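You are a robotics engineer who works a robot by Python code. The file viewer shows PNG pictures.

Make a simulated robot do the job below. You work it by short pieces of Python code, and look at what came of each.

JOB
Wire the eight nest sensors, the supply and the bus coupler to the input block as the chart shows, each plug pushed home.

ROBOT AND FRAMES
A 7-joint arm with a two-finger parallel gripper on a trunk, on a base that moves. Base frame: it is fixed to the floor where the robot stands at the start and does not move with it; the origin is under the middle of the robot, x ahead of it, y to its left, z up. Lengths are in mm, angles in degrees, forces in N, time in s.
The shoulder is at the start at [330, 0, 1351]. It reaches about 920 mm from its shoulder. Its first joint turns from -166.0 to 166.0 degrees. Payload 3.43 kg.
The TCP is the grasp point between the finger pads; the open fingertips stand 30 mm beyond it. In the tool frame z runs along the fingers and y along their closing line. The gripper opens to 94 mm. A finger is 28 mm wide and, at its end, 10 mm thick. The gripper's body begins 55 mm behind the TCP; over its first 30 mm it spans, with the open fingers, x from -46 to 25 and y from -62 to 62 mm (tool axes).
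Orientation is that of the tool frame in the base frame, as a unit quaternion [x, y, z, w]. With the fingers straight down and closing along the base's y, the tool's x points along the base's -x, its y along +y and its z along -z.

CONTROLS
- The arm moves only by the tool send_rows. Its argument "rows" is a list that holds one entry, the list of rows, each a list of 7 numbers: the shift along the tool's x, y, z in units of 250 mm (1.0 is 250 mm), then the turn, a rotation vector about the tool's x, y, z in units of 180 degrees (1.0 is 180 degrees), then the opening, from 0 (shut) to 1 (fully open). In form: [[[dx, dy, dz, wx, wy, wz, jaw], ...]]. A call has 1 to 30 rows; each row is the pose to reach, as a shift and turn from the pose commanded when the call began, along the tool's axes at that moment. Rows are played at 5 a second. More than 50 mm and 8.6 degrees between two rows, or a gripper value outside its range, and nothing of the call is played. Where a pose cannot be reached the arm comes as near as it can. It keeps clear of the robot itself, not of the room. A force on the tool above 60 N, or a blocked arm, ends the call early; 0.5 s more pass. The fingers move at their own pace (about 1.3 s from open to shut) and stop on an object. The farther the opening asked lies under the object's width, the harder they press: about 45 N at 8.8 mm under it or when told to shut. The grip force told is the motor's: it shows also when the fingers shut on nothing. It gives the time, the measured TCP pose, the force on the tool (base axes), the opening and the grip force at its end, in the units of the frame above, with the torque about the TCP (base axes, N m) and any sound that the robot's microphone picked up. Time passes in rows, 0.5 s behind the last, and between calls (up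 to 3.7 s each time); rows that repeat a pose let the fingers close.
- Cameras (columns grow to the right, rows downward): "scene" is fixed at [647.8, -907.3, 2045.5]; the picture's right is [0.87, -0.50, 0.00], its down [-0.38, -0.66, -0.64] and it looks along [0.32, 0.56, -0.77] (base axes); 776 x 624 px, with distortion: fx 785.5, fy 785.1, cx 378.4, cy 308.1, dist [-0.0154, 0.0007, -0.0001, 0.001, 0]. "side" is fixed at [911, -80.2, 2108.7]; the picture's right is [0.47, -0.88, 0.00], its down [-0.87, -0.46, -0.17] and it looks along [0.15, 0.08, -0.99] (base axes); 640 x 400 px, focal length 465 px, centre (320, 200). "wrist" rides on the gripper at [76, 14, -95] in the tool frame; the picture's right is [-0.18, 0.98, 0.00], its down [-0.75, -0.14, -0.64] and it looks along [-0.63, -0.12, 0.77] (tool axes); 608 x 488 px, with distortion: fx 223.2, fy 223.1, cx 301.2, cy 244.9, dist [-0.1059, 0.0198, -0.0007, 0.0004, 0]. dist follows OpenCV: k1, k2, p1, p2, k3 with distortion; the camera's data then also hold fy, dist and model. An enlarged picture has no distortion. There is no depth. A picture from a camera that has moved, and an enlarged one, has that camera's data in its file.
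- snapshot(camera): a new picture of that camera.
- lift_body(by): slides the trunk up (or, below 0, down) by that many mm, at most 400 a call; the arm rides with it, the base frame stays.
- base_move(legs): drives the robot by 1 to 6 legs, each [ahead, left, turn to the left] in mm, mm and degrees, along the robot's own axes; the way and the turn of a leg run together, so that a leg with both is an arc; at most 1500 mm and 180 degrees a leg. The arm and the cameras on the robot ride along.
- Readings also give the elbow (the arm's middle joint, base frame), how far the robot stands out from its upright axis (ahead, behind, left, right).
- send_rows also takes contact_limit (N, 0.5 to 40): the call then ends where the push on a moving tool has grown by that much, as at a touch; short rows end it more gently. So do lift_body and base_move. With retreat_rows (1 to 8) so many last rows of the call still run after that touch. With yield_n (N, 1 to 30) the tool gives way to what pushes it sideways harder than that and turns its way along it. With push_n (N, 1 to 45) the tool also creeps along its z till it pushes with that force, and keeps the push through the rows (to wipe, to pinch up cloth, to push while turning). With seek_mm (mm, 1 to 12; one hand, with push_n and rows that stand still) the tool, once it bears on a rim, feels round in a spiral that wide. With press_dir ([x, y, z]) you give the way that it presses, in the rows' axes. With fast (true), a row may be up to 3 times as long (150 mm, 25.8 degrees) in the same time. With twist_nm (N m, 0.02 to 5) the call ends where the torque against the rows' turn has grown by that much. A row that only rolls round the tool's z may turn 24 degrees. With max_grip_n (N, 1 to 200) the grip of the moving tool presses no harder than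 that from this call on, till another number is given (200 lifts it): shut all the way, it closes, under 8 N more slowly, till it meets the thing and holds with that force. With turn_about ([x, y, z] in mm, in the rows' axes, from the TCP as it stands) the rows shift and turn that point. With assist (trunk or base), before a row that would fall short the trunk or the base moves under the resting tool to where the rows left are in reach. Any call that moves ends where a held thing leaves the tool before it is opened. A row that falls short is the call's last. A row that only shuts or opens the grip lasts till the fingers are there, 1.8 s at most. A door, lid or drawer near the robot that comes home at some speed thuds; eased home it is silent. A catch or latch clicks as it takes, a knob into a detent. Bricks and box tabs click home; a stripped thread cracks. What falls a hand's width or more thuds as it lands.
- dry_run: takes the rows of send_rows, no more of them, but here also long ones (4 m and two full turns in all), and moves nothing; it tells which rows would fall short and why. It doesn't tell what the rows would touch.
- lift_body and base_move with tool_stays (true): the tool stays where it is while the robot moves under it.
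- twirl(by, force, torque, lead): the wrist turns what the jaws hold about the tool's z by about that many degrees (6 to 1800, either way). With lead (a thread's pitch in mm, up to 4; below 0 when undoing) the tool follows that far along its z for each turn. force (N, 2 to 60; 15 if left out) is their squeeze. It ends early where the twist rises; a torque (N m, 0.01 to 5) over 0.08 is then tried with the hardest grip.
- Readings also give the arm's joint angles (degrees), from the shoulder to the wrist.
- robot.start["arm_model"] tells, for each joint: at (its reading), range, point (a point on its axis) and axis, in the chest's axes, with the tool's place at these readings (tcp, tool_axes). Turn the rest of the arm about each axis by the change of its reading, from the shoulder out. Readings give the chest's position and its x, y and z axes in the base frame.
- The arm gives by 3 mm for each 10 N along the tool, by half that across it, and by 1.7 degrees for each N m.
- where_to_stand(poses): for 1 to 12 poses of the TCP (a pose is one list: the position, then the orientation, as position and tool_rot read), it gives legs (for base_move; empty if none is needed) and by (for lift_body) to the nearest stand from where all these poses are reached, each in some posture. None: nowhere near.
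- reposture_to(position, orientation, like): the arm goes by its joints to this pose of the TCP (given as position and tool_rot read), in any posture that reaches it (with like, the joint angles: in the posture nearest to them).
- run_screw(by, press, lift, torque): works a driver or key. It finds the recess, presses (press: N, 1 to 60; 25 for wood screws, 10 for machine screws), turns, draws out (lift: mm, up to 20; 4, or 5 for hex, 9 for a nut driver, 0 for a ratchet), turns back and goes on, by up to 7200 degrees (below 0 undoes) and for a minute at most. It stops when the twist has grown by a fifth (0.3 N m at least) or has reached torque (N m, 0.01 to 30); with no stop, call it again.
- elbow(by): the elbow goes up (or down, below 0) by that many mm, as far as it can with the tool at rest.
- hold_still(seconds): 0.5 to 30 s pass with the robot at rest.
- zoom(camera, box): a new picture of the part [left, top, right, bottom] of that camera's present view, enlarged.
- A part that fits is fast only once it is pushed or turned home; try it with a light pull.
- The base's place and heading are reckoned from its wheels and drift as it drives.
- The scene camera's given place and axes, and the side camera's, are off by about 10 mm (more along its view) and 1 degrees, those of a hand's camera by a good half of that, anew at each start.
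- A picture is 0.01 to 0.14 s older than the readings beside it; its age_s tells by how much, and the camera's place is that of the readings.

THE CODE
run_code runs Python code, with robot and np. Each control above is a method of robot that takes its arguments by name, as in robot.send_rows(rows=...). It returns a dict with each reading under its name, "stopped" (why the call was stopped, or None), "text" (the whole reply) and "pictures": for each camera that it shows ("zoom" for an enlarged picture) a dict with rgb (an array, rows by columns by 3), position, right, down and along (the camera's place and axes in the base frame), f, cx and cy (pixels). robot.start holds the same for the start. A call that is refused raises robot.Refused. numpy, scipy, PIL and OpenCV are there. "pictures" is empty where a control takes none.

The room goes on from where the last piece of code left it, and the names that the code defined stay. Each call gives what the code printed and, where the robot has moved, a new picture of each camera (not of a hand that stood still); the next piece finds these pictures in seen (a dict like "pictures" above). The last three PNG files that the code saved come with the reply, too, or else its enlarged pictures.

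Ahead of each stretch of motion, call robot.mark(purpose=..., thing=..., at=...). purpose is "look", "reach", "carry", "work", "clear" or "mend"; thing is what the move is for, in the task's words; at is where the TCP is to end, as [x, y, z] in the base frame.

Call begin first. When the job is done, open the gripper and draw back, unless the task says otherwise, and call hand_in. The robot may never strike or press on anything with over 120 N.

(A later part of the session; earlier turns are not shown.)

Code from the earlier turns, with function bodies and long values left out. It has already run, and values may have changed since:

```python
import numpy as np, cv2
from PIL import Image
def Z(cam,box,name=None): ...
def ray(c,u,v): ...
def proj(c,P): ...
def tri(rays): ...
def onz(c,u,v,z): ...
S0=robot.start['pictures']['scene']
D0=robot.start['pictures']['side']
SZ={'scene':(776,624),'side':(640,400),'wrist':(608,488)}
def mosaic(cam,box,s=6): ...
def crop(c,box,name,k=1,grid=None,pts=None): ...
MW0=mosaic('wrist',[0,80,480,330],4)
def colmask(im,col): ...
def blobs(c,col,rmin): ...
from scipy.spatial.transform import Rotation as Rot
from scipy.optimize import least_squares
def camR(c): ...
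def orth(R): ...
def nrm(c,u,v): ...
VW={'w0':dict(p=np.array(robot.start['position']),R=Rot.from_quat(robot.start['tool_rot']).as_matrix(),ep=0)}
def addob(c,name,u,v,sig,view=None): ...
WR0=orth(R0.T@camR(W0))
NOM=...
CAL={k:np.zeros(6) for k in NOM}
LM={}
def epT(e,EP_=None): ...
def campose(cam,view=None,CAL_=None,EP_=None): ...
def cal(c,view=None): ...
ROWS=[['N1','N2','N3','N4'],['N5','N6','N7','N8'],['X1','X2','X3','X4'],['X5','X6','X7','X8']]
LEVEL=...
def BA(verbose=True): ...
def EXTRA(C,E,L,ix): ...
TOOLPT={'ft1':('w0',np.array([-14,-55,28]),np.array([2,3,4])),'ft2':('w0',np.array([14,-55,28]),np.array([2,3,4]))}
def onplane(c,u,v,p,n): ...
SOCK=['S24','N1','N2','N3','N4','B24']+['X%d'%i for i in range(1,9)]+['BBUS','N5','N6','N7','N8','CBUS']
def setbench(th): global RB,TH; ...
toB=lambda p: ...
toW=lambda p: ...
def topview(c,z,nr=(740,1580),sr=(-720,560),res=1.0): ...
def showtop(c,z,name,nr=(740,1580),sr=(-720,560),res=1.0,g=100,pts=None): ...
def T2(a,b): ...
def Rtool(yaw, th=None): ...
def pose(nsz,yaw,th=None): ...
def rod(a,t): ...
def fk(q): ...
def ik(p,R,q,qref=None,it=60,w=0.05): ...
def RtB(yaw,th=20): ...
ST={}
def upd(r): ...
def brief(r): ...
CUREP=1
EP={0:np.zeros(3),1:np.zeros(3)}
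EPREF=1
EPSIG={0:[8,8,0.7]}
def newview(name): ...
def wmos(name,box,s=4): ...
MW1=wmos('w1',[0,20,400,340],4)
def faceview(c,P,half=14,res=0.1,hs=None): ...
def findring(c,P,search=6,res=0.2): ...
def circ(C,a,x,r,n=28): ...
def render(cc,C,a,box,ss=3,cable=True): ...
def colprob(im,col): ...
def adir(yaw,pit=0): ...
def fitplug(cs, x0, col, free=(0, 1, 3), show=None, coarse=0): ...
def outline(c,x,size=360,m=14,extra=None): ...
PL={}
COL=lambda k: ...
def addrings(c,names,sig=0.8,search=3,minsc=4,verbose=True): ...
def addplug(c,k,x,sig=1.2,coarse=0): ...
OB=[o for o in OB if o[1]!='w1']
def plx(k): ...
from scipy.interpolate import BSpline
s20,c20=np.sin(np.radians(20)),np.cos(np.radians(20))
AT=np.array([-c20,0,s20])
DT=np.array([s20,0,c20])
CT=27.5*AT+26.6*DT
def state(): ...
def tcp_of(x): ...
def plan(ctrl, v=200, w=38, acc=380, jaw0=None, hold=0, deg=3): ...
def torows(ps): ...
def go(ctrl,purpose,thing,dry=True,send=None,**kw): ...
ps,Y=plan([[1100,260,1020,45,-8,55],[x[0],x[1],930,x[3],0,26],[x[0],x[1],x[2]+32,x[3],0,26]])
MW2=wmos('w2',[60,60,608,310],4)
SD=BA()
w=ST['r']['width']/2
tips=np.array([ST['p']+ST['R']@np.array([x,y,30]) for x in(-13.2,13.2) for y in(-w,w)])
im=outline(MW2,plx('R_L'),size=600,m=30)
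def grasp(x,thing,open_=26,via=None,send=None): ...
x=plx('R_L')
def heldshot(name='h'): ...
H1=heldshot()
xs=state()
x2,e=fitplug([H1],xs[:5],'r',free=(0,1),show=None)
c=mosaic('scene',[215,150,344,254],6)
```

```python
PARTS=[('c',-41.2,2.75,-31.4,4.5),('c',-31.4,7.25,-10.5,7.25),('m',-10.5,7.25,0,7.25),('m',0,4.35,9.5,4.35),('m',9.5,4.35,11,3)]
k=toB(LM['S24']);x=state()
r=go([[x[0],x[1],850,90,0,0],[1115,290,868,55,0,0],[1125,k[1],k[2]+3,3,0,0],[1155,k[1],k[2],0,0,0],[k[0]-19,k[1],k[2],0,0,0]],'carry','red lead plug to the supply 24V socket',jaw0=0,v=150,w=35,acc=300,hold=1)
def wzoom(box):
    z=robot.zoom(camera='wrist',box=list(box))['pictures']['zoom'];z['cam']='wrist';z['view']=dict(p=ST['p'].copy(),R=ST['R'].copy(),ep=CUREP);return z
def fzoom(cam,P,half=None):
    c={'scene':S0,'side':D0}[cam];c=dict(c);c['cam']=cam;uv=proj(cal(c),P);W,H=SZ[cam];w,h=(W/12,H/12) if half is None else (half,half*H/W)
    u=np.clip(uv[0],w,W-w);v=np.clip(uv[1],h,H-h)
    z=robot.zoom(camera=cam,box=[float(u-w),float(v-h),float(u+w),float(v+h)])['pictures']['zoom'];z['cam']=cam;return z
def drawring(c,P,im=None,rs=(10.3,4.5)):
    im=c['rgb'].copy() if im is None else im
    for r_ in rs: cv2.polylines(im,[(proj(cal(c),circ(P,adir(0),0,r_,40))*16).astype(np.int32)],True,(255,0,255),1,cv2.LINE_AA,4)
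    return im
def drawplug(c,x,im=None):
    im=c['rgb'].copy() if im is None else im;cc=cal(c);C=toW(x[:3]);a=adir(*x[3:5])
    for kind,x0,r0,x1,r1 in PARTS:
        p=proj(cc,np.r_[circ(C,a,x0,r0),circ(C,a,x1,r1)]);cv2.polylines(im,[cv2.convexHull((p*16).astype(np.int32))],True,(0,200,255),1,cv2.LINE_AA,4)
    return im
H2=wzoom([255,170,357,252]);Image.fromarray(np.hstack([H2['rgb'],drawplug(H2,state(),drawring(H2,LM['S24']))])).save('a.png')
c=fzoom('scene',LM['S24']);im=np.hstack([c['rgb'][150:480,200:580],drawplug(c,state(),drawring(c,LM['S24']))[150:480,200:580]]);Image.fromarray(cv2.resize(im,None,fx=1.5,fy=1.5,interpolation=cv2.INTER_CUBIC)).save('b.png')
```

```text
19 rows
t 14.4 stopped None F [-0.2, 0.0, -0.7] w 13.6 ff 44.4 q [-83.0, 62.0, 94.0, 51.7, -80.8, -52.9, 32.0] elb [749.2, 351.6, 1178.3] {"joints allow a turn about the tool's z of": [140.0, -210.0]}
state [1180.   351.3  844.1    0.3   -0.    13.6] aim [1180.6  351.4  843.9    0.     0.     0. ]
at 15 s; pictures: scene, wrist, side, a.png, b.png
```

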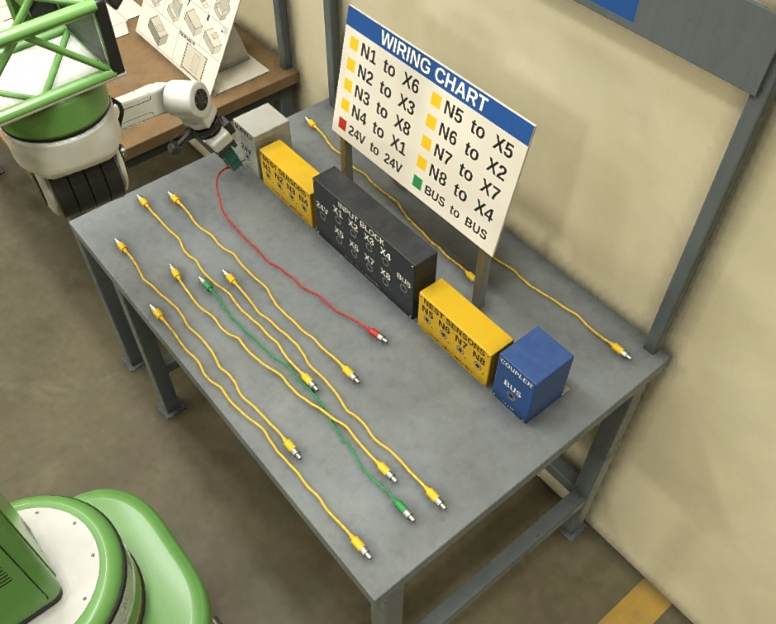

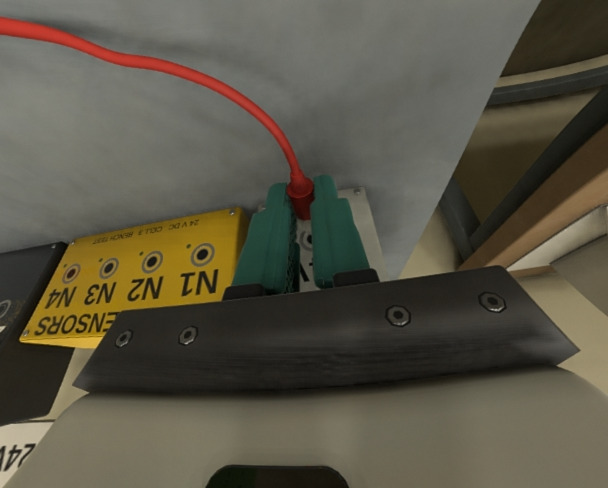

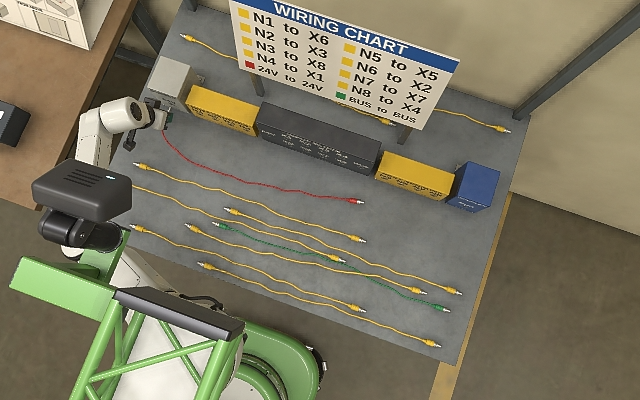

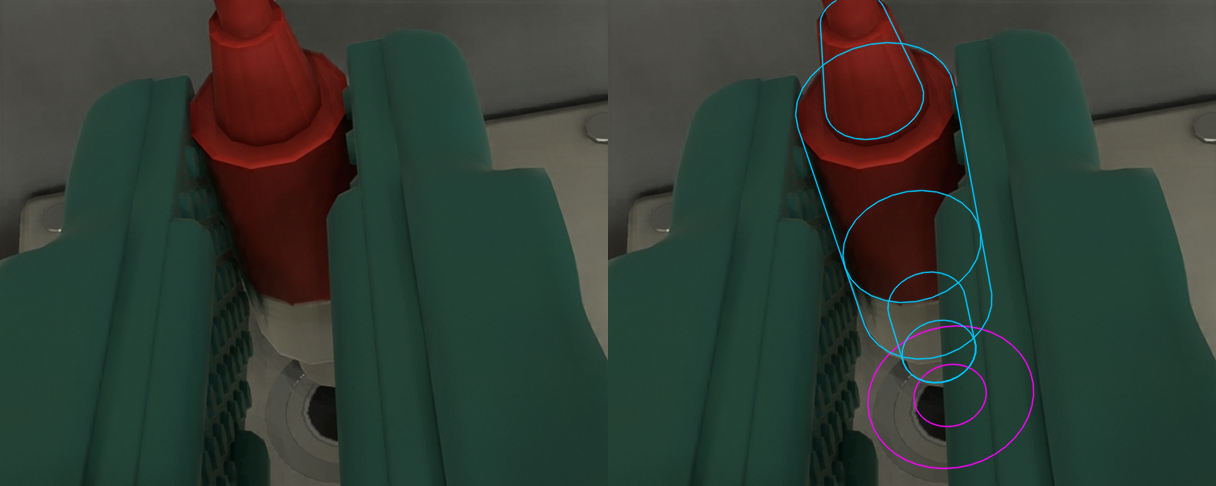

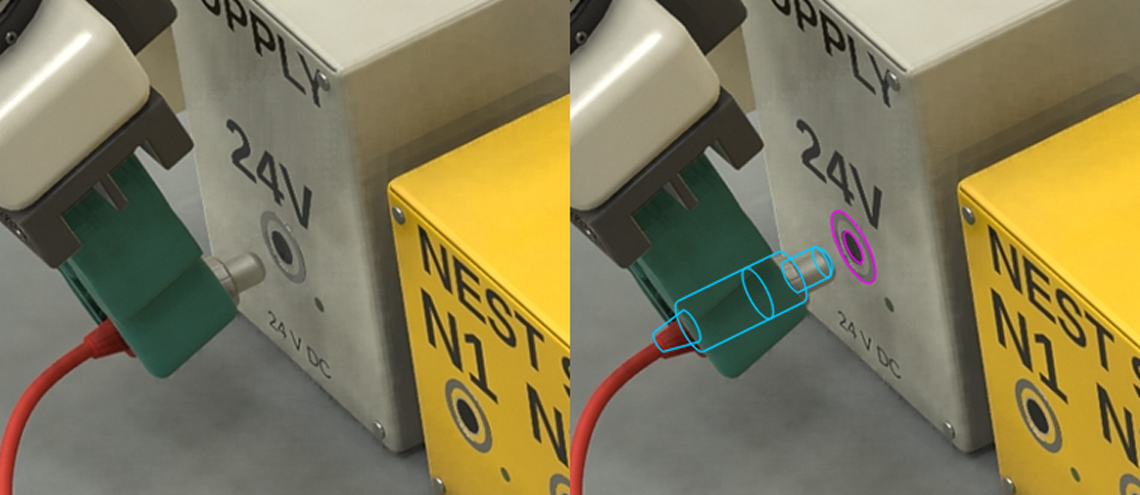

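```python
MW3=wmos('w3',[0,160,380,330],4)
addrings(MW3,['N1','N2','N3','N4','S24'],0.8,search=6,minsc=2)
SD=BA()
for n in ['S24','N1','N4','B24','CBUS','pR_L','pR_R','pD_L']: print(n,toB(LM[n]),SD[n])
print(state())
for vw in ('w1','w2','w3'):
    p,R=campose('wrist',vw)
    print(vw,[(o[2],np.round((lambda Q:Q[:2]/Q[2]-o[3])(R.T@(LM[o[2]]-p))*893,1).tolist()) for o in OB if o[1]==vw])
Image.fromarray(np.hstack([H2['rgb'],drawplug(H2,state(),drawring(H2,LM['S24']))])).save('a.png')
im=np.hstack([c['rgb'][150:480,200:580],drawplug(c,state(),drawring(c,LM['S24']))[150:480,200:580]]);Image.fromarray(cv2.resize(im,None,fx=1.5,fy=1.5,interpolation=cv2.INTER_CUBIC)).save('b.png')
```

```text
[('N1', 14.3, [1.4, 2.2]), ('N2', 14.0, [1.9, 2.4]), ('N3', 12.4, [2.4, 2.7]), ('N4', 10.8, [3.2, 2.9]), ('S24', 'miss', np.float64(1.840706481099882))]
scene [-9.2   4.5  10.36 -0.25  0.74  1.28] +- [3.36 2.45 2.37 0.05 0.09 0.11]
side [ -4.53 -11.75  14.53  -0.26  -0.32   0.56] +- [1.96 1.68 2.29 0.08 0.06 0.12]
wrist [-12.22  -2.63   7.15  -0.31  -0.51   0.76] +- [0.48 0.5  0.85 0.05 0.09 0.09]
ep 0 [ 2.29  0.93 -0.01] +- [0.74 1.21 0.05]
rms 0.38695470555032524 worst [(('scene', None, 'NL_BR'), array([-1.68,  0.4 ])), (('wrist', 'w0', 'pR_L'), array([-0.29, -1.57])), (('wrist', 'w2', 'N3'), array([1.11, 1.56])), (('wrist', 'w2', 'N4'), array([-1.29, -0.04])), (('wrist', 'w3', 'N1'), array([-1.26, -0.09]))]
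S24 [1201.8  349.7  846.3] [0.3 0.4 1. ]
N1 [1200.8  261.6  846.4] [0.2 0.2 0.8]
N4 [1198.7  117.7  846.5] [0.3 0.4 0.9]
B24 [1197.6   44.5  876.9] [0.5 0.5 0.9]
CBUS [1190.6 -529.5  846.5] [1.7 1.4 1.1]
pR_L [1134.9  178.   808.4] [0.4 0.4 0.9]
pR_R [1126.3 -467.9  808.4] [1.6 1.3 1. ]
pD_L [802.5  89.8 808.4] [1.  0.9 1. ]
[1180.   351.3  844.1    0.3   -0.    13.6]
w1 [('S24', [-0.0, 0.1]), ('N1', [0.2, 0.4]), ('N2', [0.1, 0.2]), ('N3', [0.2, 0.2]), ('X5', [-0.1, 0.1]), ('X6', [-0.1, 0.1]), ('X7', [0.0, -0.1]), ('X8', [-0.2, -0.3]), ('X1', [0.2, 0.4]), ('X2', [0.2, 0.5]), ('X3', [0.3, 0.2]), ('X4', [0.2, 0.3]), ('BBUS', [-0.0, -0.1]), ('N5', [0.1, -0.5]), ('N6', [-0.1, -0.5]), ('pA_L', [0.6, 0.8]), ('pF_L', [-1.0, 0.5]), ('pR_L', [0.2, 0.8])]
w2 [('N4', [-1.3, -0.0]), ('N3', [1.1, 1.6]), ('N2', [0.9, 0.4]), ('pR_L', [0.8, 0.4]), ('pA_L', [0.1, -1.4]), ('pB_L', [-0.6, -1.7])]
w3 [('N1', [-1.0, -0.1]), ('N2', [0.1, -0.4]), ('N3', [0.3, -0.5]), ('N4', [-0.2, -0.8])]
at 15 s; pictures: a.png, b.png
```

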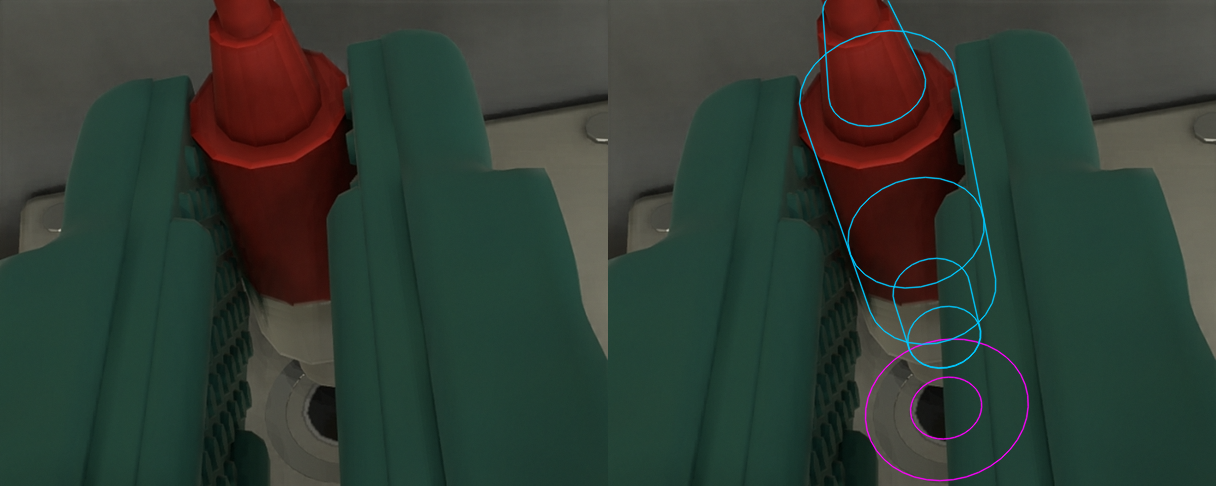

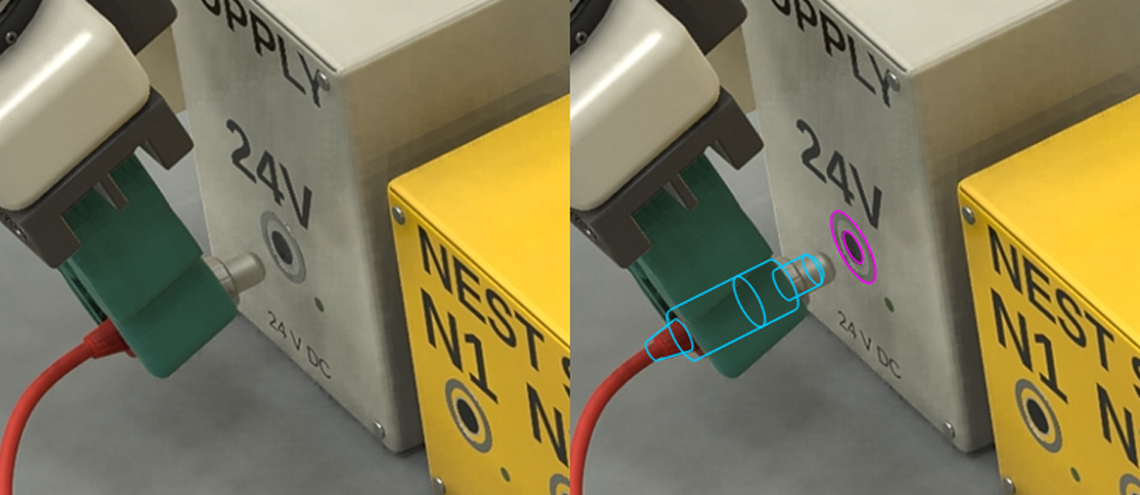

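```python
VC={}  # per-view pose corrections (about the held plug's place)
VSIG=np.array([.6,.6,.6,.2,.2,.2])
def toolpose(v,x=None,EP_=None):
    p,R=v['p'],v['R']
    if x is not None:
        R2=Rot.from_rotvec(np.radians(x[3:])).as_matrix()@R;p=p+x[:3];R=R2
    Re,te=epT(v['ep'],EP_);return Re@p+te,Re@R
def campose(cam,view=None,CAL_=None,EP_=None,VC_=None):
    x=(CAL_ or CAL)[cam];p,R=NOM[cam];p=p+x[:3];R=R@Rot.from_rotvec(np.radians(x[3:])).as_matrix()
    if cam=='wrist':
        if isinstance(view,str): tp,tR=toolpose(VW[view],(VC if VC_ is None else VC_).get(view),EP_)
        else: tp,tR=toolpose(view,None,EP_)
        return tp+tR@p,tR@R
    return p,R
def BA(verbose=True):
    names=sorted({o[2] for o in OB})
    for n in names:
        if n not in LM:
            rs=[]
            for cam,vw,nn,xy,s in OB:
                if nn==n:
                    p,R=campose(cam,vw);d=R@np.r_[xy,1];rs.append((p,d/np.linalg.norm(d)))
            LM[n]=tri(rs)[0]
    ix={n:i for i,n in enumerate(names)};eps=[e for e in EP if e!=EPREF];vs=sorted({o[1] for o in OB if o[1]}|{t[0] for t in TOOLPT.values()})
    x0=np.r_[CAL['scene'],CAL['side'],CAL['wrist'],np.ravel([EP[e] for e in eps]),np.ravel([VC.get(v,np.zeros(6)) for v in vs]),np.ravel([LM[n] for n in names])]
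    o1=18+3*len(eps);o2=o1+6*len(vs)
    keys=sorted({(o[0],o[1]) for o in OB},key=str);ki=np.array([keys.index((o[0],o[1])) for o in OB])
    li=np.array([ix[o[2]] for o in OB]);xy=np.array([o[3] for o in OB]);sg=np.array([o[4] for o in OB])
    def unpack(x):
        C={'scene':x[:6],'side':x[6:12],'wrist':x[12:18]};E={EPREF:np.zeros(3)}
        for i,e in enumerate(eps):E[e]=x[18+3*i:21+3*i]
        return C,E,{v:x[o1+6*i:o1+6*i+6] for i,v in enumerate(vs)},x[o2:].reshape(-1,3)
    def res(x,split=False):
        C,E,V,L=unpack(x);ps=[campose(c,v,C,E,V) for c,v in keys]
        P=np.array([p for p,R in ps])[ki];R=np.array([R for p,R in ps])[ki]
        Q=np.einsum('nji,nj->ni',R,L[li]-P);r0=(Q[:,:2]/Q[:,2:]-xy)/sg[:,None]
        r=[C['scene']/[15,15,15,1,1,1],C['side']/[15,15,20,1,1,1],C['wrist']/[10,5,10,.6,.6,.6]]
        for e in eps:r.append(E[e]/EPSIG.get(e,[15,15,1.5]))
        for v in vs:r.append(V[v]/VSIG)
        g=lambda ns:L[[ix[n] for n in ns if n in ix]]
        z=g([n for n in names if n[0]=='p'])[:,2];r.append((z-z.mean())/0.4)
        for ns in LEVEL:
            z=g(ns)[:,2];r.append((z-z.mean())/0.2)
        for ns in ROWS:
            p=g(ns);r.append((p[0]-2*p[1]+p[2])/0.1);r.append((p[1]-2*p[2]+p[3])/0.1)
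        p=g(SOCK)[:,:2];d=p[0]-p[-1];n=np.array([-d[1],d[0]])/np.linalg.norm(d);q=p@n;r.append((q-q.mean())/0.15)
        for n,(vw,t,s) in TOOLPT.items():
            tp,tR=toolpose(VW[vw],V[vw],E);r.append((tR.T@(L[ix[n]]-tp)-t)/s)
        if split:return r0,r
        return np.r_[r0.ravel(),np.concatenate(r)]
    s=least_squares(res,x0,loss='soft_l1',f_scale=2,x_scale='jac',max_nfev=25)
    C,E,V,L=unpack(s.x);CAL.update({k:v.copy() for k,v in C.items()});EP.update({k:v.copy() for k,v in E.items()});VC.update({k:v.copy() for k,v in V.items()})
    for n in names:LM[n]=L[ix[n]].copy()
    r0,r=res(s.x,True);cov=np.linalg.pinv(s.jac.T@s.jac);sdv=np.sqrt(np.diag(cov))
    if verbose:
        with np.printoptions(precision=2):
            for i,k in enumerate(('scene','side','wrist')):print(k,CAL[k],'+-',sdv[6*i:6*i+6])
            for i,e in enumerate(eps):print('ep',e,EP[e],'+-',sdv[18+3*i:21+3*i])
            for v in vs:print(v,toB(VC[v][:3]),toB(VC[v][3:]),end=' | ')
            print('\nrms',np.sqrt((r0**2).mean()),'worst',[(OB[i][:3],r0[i]) for i in np.argsort(-np.abs(r0).max(1))[:3]])
    return {n:sdv[o2+3*ix[n]:][:3] for n in names}
LEVEL=[['N1','N2','N3','N4','N5','N6','N7','N8','X5','X6','X7','X8','S24','CBUS'],['X1','X2','X3','X4'],['B24','BBUS']]+LEVEL[4:]
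# the camera's reported axes carry one more digit than tool_rot
for nm,m in (('w0',MW0),('w1',MW1),('w2',MW2),('w3',MW3)):
    Rc=orth(camR(m));v=VW[nm];print(nm,np.round(v['R'].T@(m['position']-v['p']),2),np.round(Rot.from_matrix(WR0.T@v['R'].T@Rc).as_rotvec()*57.3,3).tolist())
SD=BA()
for n in ['S24','N1','N4','B24','CBUS','pR_L','pR_R','pD_L']: print(n,toB(LM[n]),SD[n])
def big(c,P,half,k):
    uv=proj(cal(c),P);l,t=int(uv[0]-half),int(uv[1]-half);d=dict(c)
    d.update(rgb=cv2.resize(c['rgb'][t:t+2*half,l:l+2*half],None,fx=k,fy=k,interpolation=cv2.INTER_CUBIC),f=c['f']*k,cx=(c['cx']-l+.5)*k-.5,cy=(c['cy']-t+.5)*k-.5);return d
cS3=c
cb=big(cS3,toW(state()[:3])-12*adir(0),100,4)
tp,tR=toolpose(VW['w3'],VC['w3']);xh=np.r_[toB(tp+tR@CT),state()[3:5]];print(xh)
Image.fromarray(drawplug(cb,xh,drawring(cb,LM['S24']))).save('b.png')
H2['view']='w3';Image.fromarray(drawplug(H2,xh,drawring(H2,LM['S24']))).save('a.png')
```

```text
w0 [ 75.4  13.7 -95. ] [-0.0, 0.0, 0.0]
w1 [ 75.9  15.1 -94.9] [0.107, 0.203, 0.038]
w2 [ 75.4  14.8 -95.8] [0.022, 0.13, 0.149]
w3 [ 76.8  15.3 -93.9] [0.019, 0.092, 0.22]
scene [ 4.69  2.43  7.57 -0.26  0.36  0.79] +- [6.24 4.45 3.46 0.05 0.17 0.21]
side [  0.95 -10.36  11.78  -0.3   -0.37  -0.05] +- [2.84 2.37 3.48 0.09 0.07 0.26]
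wrist [-13.04  -2.85   9.25  -0.02  -0.29   0.29] +- [0.76 0.68 1.02 0.15 0.21 0.2 ]
ep 0 [ 4.68 -1.58  0.03] +- [2.12 3.34 0.22]
w0 [ 0.02 -0.01 -0.08] [-0.11  0.03  0.03] | w1 [ 0.44  0.41 -0.02] [ 0.03 -0.07  0.07] | w2 [-0.01 -0.09  0.72] [0.01 0.02 0.01] | w3 [-0.46 -0.27 -0.61] [ 0.13  0.07 -0.1 ] | 
rms 0.28756861571885733 worst [(('scene', None, 'NL_BR'), array([-1.72,  0.35])), (('side', None, 'C_BR'), array([-1.22,  0.08])), (('side', None, 'NL_BR'), array([ 1.21, -1.2 ]))]
S24 [1200.2  351.2  844.6] [0.8 0.6 1.1]
N1 [1200.1  263.4  844.7] [0.6 0.6 1.1]
N4 [1199.8  119.7  844.6] [0.8 0.8 1.1]
B24 [1199.6   46.8  874.7] [1.  1.  1.1]
CBUS [1198.7 -526.9  844.7] [3.5 2.5 1.1]
pR_L [1135.1  179.2  806.4] [0.7 0.7 1.2]
pR_R [1133.9 -466.1  806.5] [3.3 2.3 1.2]
pD_L [804.3  87.7 806.5] [1.5 1.7 1.2]
[1179.5  351.1  843.4    0.3   -0. ]
at 15 s; pictures: b.png, a.png
```

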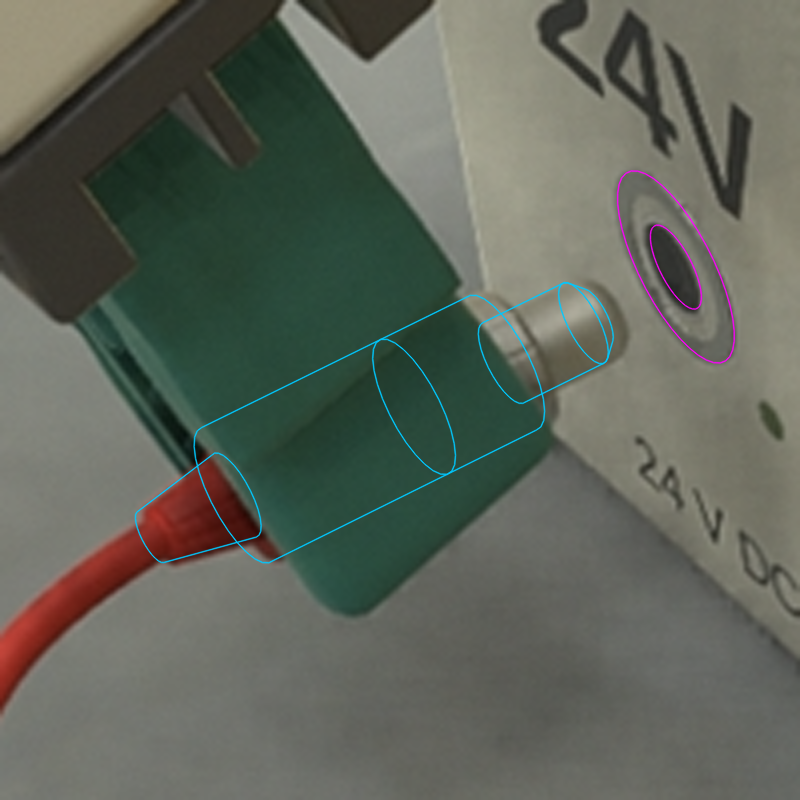

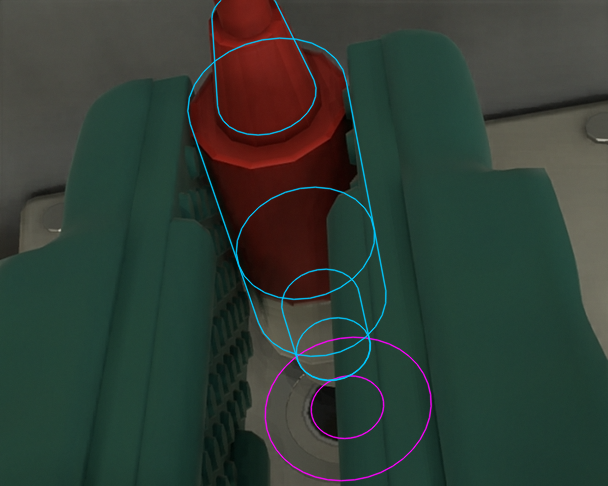

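```python
print(ST['r']['pictures'].keys())
MP=np.array([75.9,14.3,-95.0]);MR=WR0@Rot.from_rotvec(np.radians([0.04,0.11,0.10])).as_matrix()
def camtool(c):
    R=orth(camR(c))@MR.T;return np.array(c['position'])-R@MP,R
for nm,m in (('w0',MW0),('w1',MW1),('w2',MW2),('w3',MW3)):
    VW[nm]['p'],VW[nm]['R']=camtool(m)
VC.clear();VSIG=np.array([.6,.6,.6,.2,.2,.2])
SD=BA()
for n in ['S24','N1','N4','B24','CBUS','pR_L','pR_R','pD_L']: print(n,toB(LM[n]),SD[n])
tp,tR=camtool(H1);print('grasp',toB(tp+tR@CT))
tp,tR=camtool(H2);print('now',toB(tp+tR@CT), state())
z=robot.snapshot(camera='wrist');print({k:v for k,v in z.items() if k!='pictures'});print(z['pictures']['wrist']['position'],H2['position'],ST['r']['pictures'].get('wrist',{}).get('position'))
```

```text
dict_keys([])
scene [ 7.46  2.58  7.17 -0.27  0.28  0.7 ] +- [6.17 4.33 3.39 0.05 0.17 0.21]
side [ 1.96 -9.56 11.29 -0.33 -0.39 -0.18] +- [2.81 2.33 3.4  0.09 0.07 0.26]
wrist [-13.32  -3.09   9.65   0.01  -0.25   0.22] +- [0.75 0.67 1.01 0.15 0.21 0.2 ]
ep 0 [ 4.13 -1.1   0.07] +- [2.09 3.32 0.21]
w0 [ 0.02 -0.01 -0.11] [0.03 0.02 0.03] | w1 [0.24 0.32 0.14] [-0.02 -0.09  0.01] | w2 [ 0.05  0.11 -0.09] [-0.05  0.04  0.03] | w3 [-0.33 -0.42  0.04] [-0.03  0.01 -0.09] | 
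rms 0.28443643623476855 worst [(('scene', None, 'NL_BR'), array([-1.73,  0.34])), (('side', None, 'C_BR'), array([-1.25,  0.07])), (('side', None, 'NL_BR'), array([ 1.22, -1.2 ]))]
S24 [1199.6  352.1  844.3] [0.8 0.6 1. ]
N1 [1199.6  264.3  844.3] [0.6 0.6 1. ]
N4 [1199.7  120.7  844.3] [0.8 0.8 1. ]
B24 [1199.7   47.9  874.3] [1. 1. 1.]
CBUS [1200.1 -525.8  844.3] [3.5 2.4 1. ]
pR_L [1134.7  180.1  806.1] [0.7 0.7 1.1]
pR_R [1135.1 -465.1  806.2] [3.3 2.2 1.2]
pD_L [804.4  87.8 806.2] [1.4 1.7 1.2]
grasp [1134.3  199.4  807. ]
now [1179.6  352.3  842.8] [1180.   351.3  844.1    0.3   -0.    13.6]
{'stopped': None, 'text': 'taken', 'taken': ''}
[983.  516.5 932.7] [983.  516.5 932.7] None
at 15 s; pictures: none, as the robot has not moved
```

```python
SAMP=[]
def upd(r):
    ST['r']=r;p=np.array(r['position'],float);R=Rot.from_quat(r['tool_rot']).as_matrix()
    w=robot.snapshot(camera='wrist')['pictures']['wrist'];pc,Rc=camtool(w);ST['w']=w
    SAMP.append((p,R,pc,Rc));ST['pr'],ST['Rr']=p,R
    ST['p']=0.7*pc+0.3*p;ST['R']=orth(0.7*Rc+0.3*R);return r
upd(ST['r']);print(state())
def relrows(ds,jaw):
    # shifts in the bench frame from the commanded pose, no turn
    js=jaw if hasattr(jaw,'__len__') else [jaw]*len(ds)
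    return [[float(v) for v in np.r_[ST['R'].T@toW(d)/250,0,0,0,j/94]] for d,j in zip(ds,js)]
dz,dsl=1.6,-0.4
ds=[[3,dsl*.7,dz*.7],[6,dsl,dz]]+[[n,dsl,dz] for n in (8.5,11,13.5,16,18,20,21.5,23,24)]
robot.mark(purpose='work',thing='red lead plug into the supply 24V socket',at=[round(float(v),1) for v in ST['p']+toW([20,dsl,dz])])
r=upd(robot.send_rows(rows=[relrows(ds,0)],contact_limit=25));print(r['text']);print(state(),toB(r['force']))
def chk(k,name='a.png'):
    a=wzoom([255,170,357,252]);b=big(fzoom('scene',LM[k]),LM[k]-10*adir(0),122,2)
    h=min(a['rgb'].shape[0],b['rgb'].shape[0]);Image.fromarray(np.hstack([a['rgb'][:h],b['rgb'][:h]])).save(name);return a,b
_=chk('S24')
```

```text
[1179.7  352.   843.2    0.3   -0.    13.6]
time_s: 17.2
position: [1108.4, 518.8, 870.8]
tool_rot: [-0.074, 0.984, 0.008, 0.165]
force: [-12.6, -4.6, 1.2]
ft_torque: [-0.07, 0.26, -0.08]
width: 13.5
finger_force: 44.7
joint angles: [-78.6, 62.2, 91.9, 46.7, -81.6, -53.8, 33.3]
elbow: [774.8, 349.1, 1177.0]
joints allow a turn about the tool's z of: [130.0, -200.0]
trunk travel left (down, up): [-546.0, 64.0]
robot x, y, heading: [396.2, -23.7, 8.4]
stands out: [809.0, 450.0, 544.0, 297.0]
chest position: [721.4, 24.2, 1351.1]
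chest axes: [[0.9889, 0.1483, 0.0002], [-0.1483, 0.9889, -0.0001], [-0.0002, 0.0, 1.0]]
heard: snap
[1198.7  350.6  844.3    0.1   -1.    13.5] [-13.1  -2.7   1.2]
at 17 s; pictures: scene, wrist, side, a.png
```

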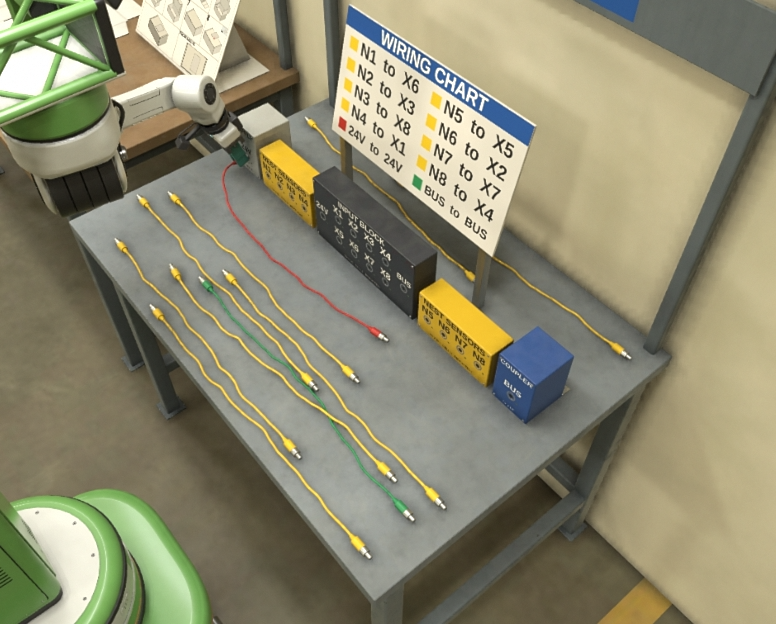

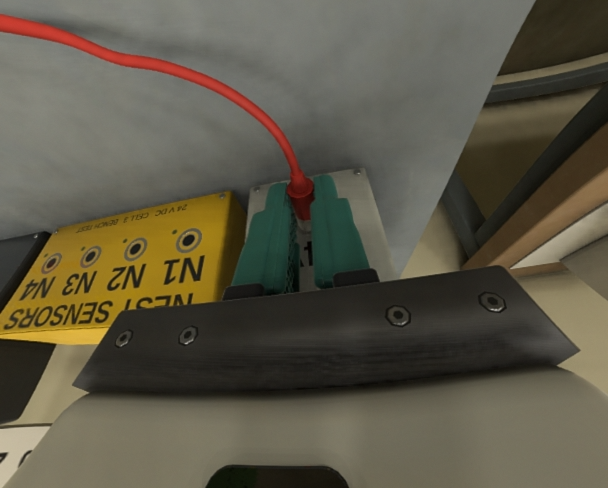

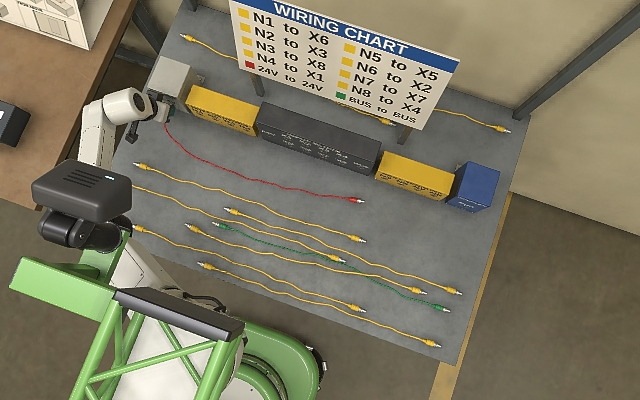

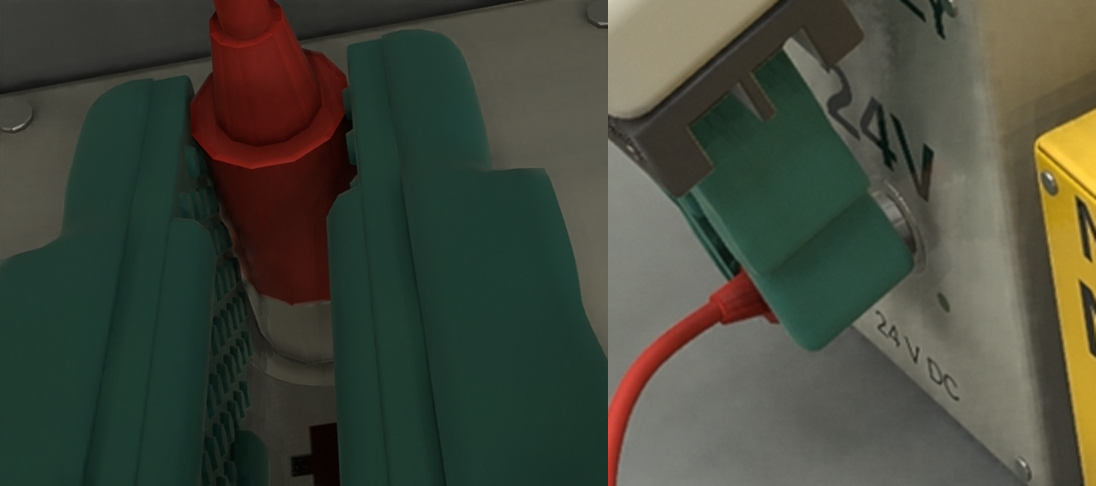

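```python
robot.mark(purpose='work',thing='light pull on the red lead plug in the supply',at=[round(float(v),1) for v in ST['p']])
r=upd(robot.send_rows(rows=[relrows([[-3,0,0],[-5.5,0,0],[-6.3,0,0],[-6.3,0,0],[-6.3,0,0]],0)]));brief(r);print(state(),toB(r['force']),toB(r['mean force']))
_=chk('S24')
def locate(guess,col,cams=('scene','side'),free=(0,1,3),coarse=6,show='b.png'):
    cs=[fzoom(c,toW(guess[:3])-20*adir(guess[3])) for c in cams]
    x,e=fitplug(cs,guess,col,free=free,coarse=coarse,show=show);print('plug',x,round(e,4));return x,cs
ZP=806.2
Dn=robot.snapshot(camera='side')['pictures']['side'];Dn['cam']='side'
g=toB(onz(cal(Dn),359,201,ZP));print(g)
xRR,cs=locate([g[0],g[1],ZP,-85],'r',free=(0,1,2,3))
```

```text
t 18.2 stopped None F [2.0, 2.6, -3.0] w 13.5 ff 44.9 q [-79.3, 62.9, 93.9, 47.8, -82.9, -52.3, 32.5] elb [773.0, 349.9, 1178.6] {'mean force': [0.74, 1.91, -2.84], "joints allow a turn about the tool's z of": [140.0, -200.0]}
[1198.8  351.6  844.5    0.3   -0.2   13.5] [ 2.4  2.3 -3. ] [ 1.   1.8 -2.8]
[1122.1 -249.   806.2]
plug [1124.6 -252.9  807.   -80.6    0. ] 0.0128
at 18 s; pictures: scene, wrist, side, a.png, b.png
```

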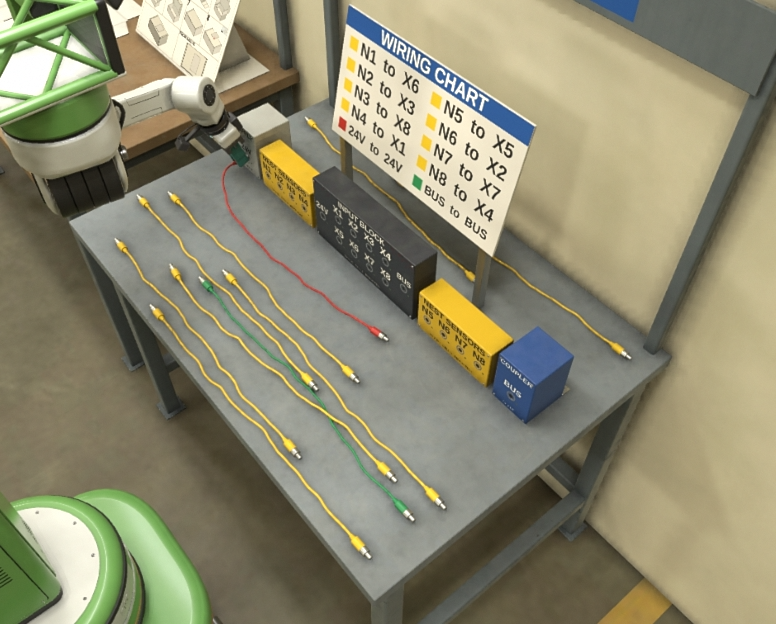

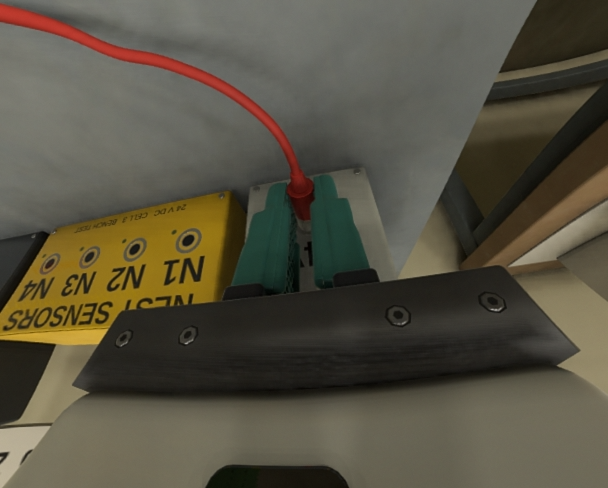

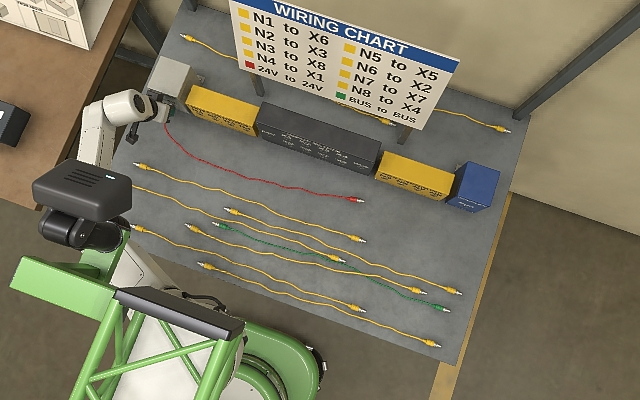

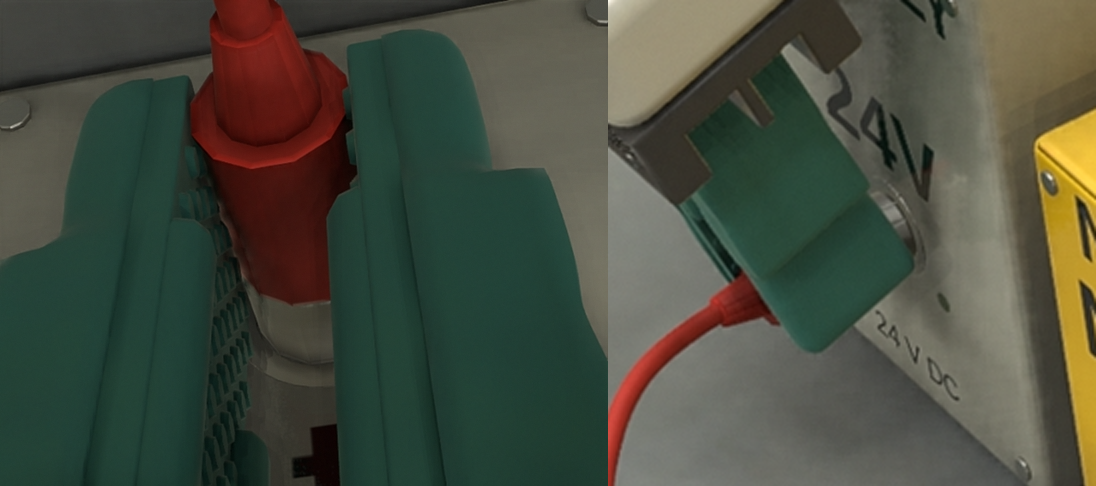

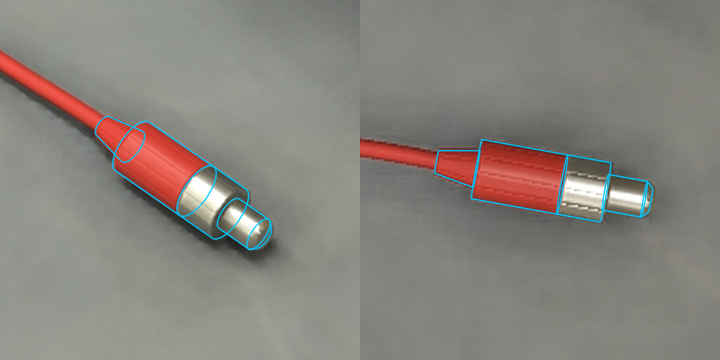

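```python
def leave_to(x,thing,zt=905,open_=26,h=30,mid=None,v=200,w=38,nback=1140):
    s=state();yw0=s[3]
    ctrl=[[s[0]-5,s[1],s[2]+22,yw0,0,27],[nback,s[1],max(zt,s[2]+50),yw0,0,27]]
    ctrl+=mid if mid is not None else [[min(nback,(nback+x[0])/2),(s[1]+x[1])/2,max(zt,s[2]+40),(yw0+x[3])/2,0,open_]]
    ctrl+=[[x[0],x[1],zt,x[3],x[4],open_],[x[0],x[1],x[2]+h,x[3],x[4],open_]]
    ps,Y=plan(ctrl,v=v,w=w,jaw0=27)
    ps=[(ST['p'],ST['R'],27)]+ps;rows=torows(ps)
    d=robot.dry_run(rows=[rows]) if len(rows)<=30 else {'text':'too many rows %d'%len(rows)}
    if 'every row is in reach' not in d['text']: raise Exception(d['text'])
    robot.mark(purpose='reach',thing=thing,at=[round(float(v_),1) for v_ in ps[-1][0]])
    r=upd(robot.send_rows(rows=[rows]));print(len(rows),'rows');brief(r);print('state',state(),'aim',np.array(ctrl[-1],float));return r
xRR[2]=ZP
r=leave_to(xRR,'other plug of the red 24V lead',v=220)
b=big(fzoom('scene',LM['S24']),LM['S24']-15*adir(0),122,2);Image.fromarray(b['rgb']).save('a.png')
```

```text
22 rows
t 23.4 stopped None F [-0.8, -0.4, 0.3] w 26.1 ff 0.0 q [-48.5, 56.2, 107.3, 93.5, -64.6, -60.1, 30.7] elb [915.9, 258.4, 1134.2] {"joints allow a turn about the tool's z of": [150.0, -240.0]}
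state [1119.6 -252.8  836.9  -81.1    0.1   26.1] aim [1124.6 -252.9  836.2  -80.6    0.    26. ]
at 23 s; pictures: scene, wrist, side, a.png
```

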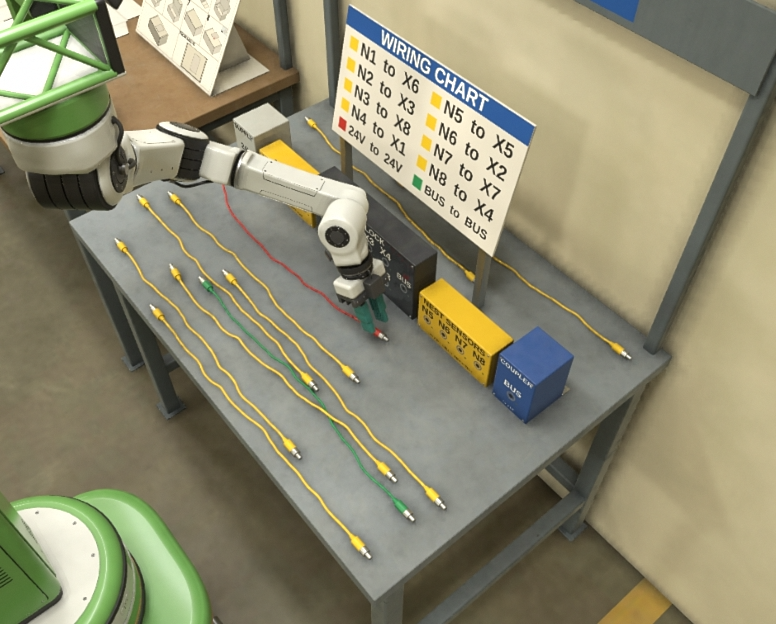

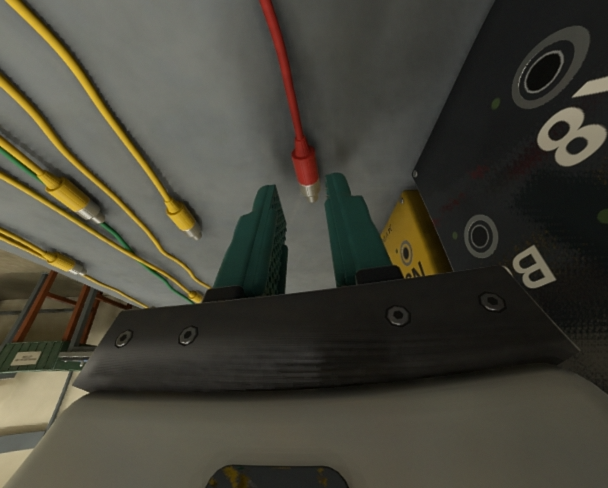

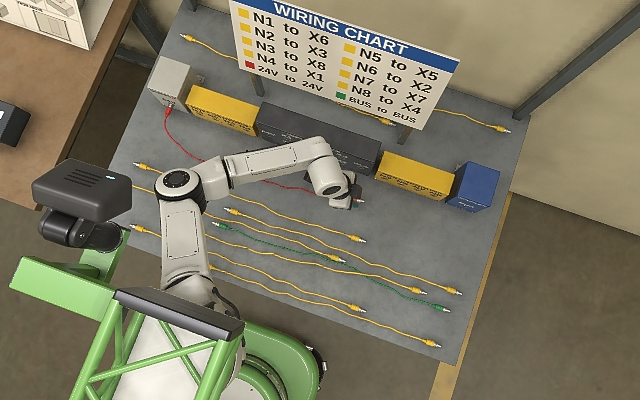

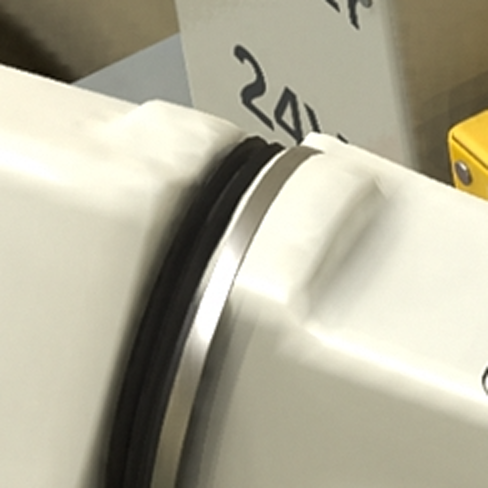

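```python
def newview(name):
    VW[name]=dict(p=ST['p'].copy(),R=ST['R'].copy(),ep=CUREP);return name
def wat(P,view=None,half=51):
    c=dict(ST['w']);c['cam']='wrist';c['view']=view or dict(p=ST['p'].copy(),R=ST['R'].copy(),ep=CUREP)
    uv=proj(cal(c),P);w,h=half,half*488/608;u=np.clip(uv[0],w,608-w);v=np.clip(uv[1],h,488-h)
    z=wzoom([float(u-w),float(v-h),float(u+w),float(v+h)]);z['view']=c['view'];return z
vw=newview('w4')
for k,hf in (('X8',90),('BBUS',60),('N5',51)):
    z=wat(LM[k],vw,hf);addrings(z,[k],0.9*z['f']/893,search=7,minsc=1)
PL['R_R2']=xRR.copy();LM['pR_R2']=toW(xRR[:3])-21*adir(xRR[3])
for c in cs: addplug(c,'R_R2',xRR,1.2)
ims=[]
for k in ['R_R2','A_R','F_R']:
    z=wat(LM['p'+k],vw);x2,e=addplug(z,k,plx(k),2.5,coarse=3);print(k,x2,e,plx(k));ims.append(outline(z,x2))
    if k=='R_R2':zR=z
SD=BA()
for n in ['S24','N1','N4','B24','X8','CBUS','pR_R2','pD_L']: print(n,toB(LM[n]),SD[n])
x,e=fitplug([zR],plx('R_R2'),'r',free=(0,1,3));print(x,e,plx('R_R2'))
Image.fromarray(np.hstack(ims)).save('a.png')
```

```text
[('X8', 15.9, [-2.4, -1.6])]
[('BBUS', 17.9, [-3.3, -1.2])]
[('N5', 10.3, [-4.3, -1.6])]
R_R2 [1123.3 -255.1  806.2  -80.6    0. ] 0.018776357173919678 [1124.6 -252.9  806.2  -80.6    0. ]
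A_R [1017.2 -296.6  806.2  -89.2    0. ] 0.024897048249840736 [1018.7 -295.   806.2  -89.2    0. ]
F_R [ 945.8 -260.5  806.2  -89.2    0. ] 0.02445990778505802 [ 947.2 -258.9  806.2  -89.2    0. ]
scene [ 3.97  0.29 10.04 -0.28  0.34  0.8 ] +- [2.65 2.   2.19 0.05 0.08 0.08]
side [  0.94 -10.36  14.18  -0.35  -0.37  -0.05] +- [1.8  1.62 1.97 0.08 0.06 0.1 ]
wrist [-12.86  -2.87   9.24  -0.    -0.3    0.31] +- [0.48 0.41 0.91 0.12 0.12 0.12]
ep 0 [ 3.11 -0.41  0.05] +- [1.85 2.82 0.21]
w0 [ 0.02 -0.   -0.04] [0.01 0.   0.02] | w1 [0.29 0.2  0.28] [-0.03 -0.09 -0.01] | w2 [-0.13  0.04 -0.32] [-0.07  0.06  0.  ] | w3 [-0.26 -0.43 -0.  ] [-0.03  0.01 -0.06] | w4 [0.07 0.18 0.05] [ 0.02 -0.02  0.02] | 
rms 0.287423738388978 worst [(('scene', None, 'NL_BR'), array([-1.73,  0.34])), (('side', None, 'C_BR'), array([-1.26,  0.07])), (('side', None, 'NL_BR'), array([ 1.22, -1.19]))]
S24 [1199.8  351.9  844. ] [0.7 0.6 1. ]
N1 [1199.7  264.   844.1] [0.6 0.5 1. ]
N4 [1199.4  120.   844. ] [0.5 0.4 1. ]
B24 [1199.3   47.   874.1] [0.5 0.5 1. ]
X8 [1198.9 -166.   844.1] [0.6 0.6 1. ]
CBUS [1198.4 -528.   844.1] [1.1 1.  1. ]
pR_R2 [1120.  -233.6  806.4] [0.7 0.7 1.1]
pD_L [803.1  87.9 806. ] [0.7 0.7 1.1]
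[1123.  -254.6  806.4  -81.6    0. ] 0.01618514209985733 [1123.5 -254.3  806.4  -80.6    0. ]
at 23 s; pictures: a.png
```

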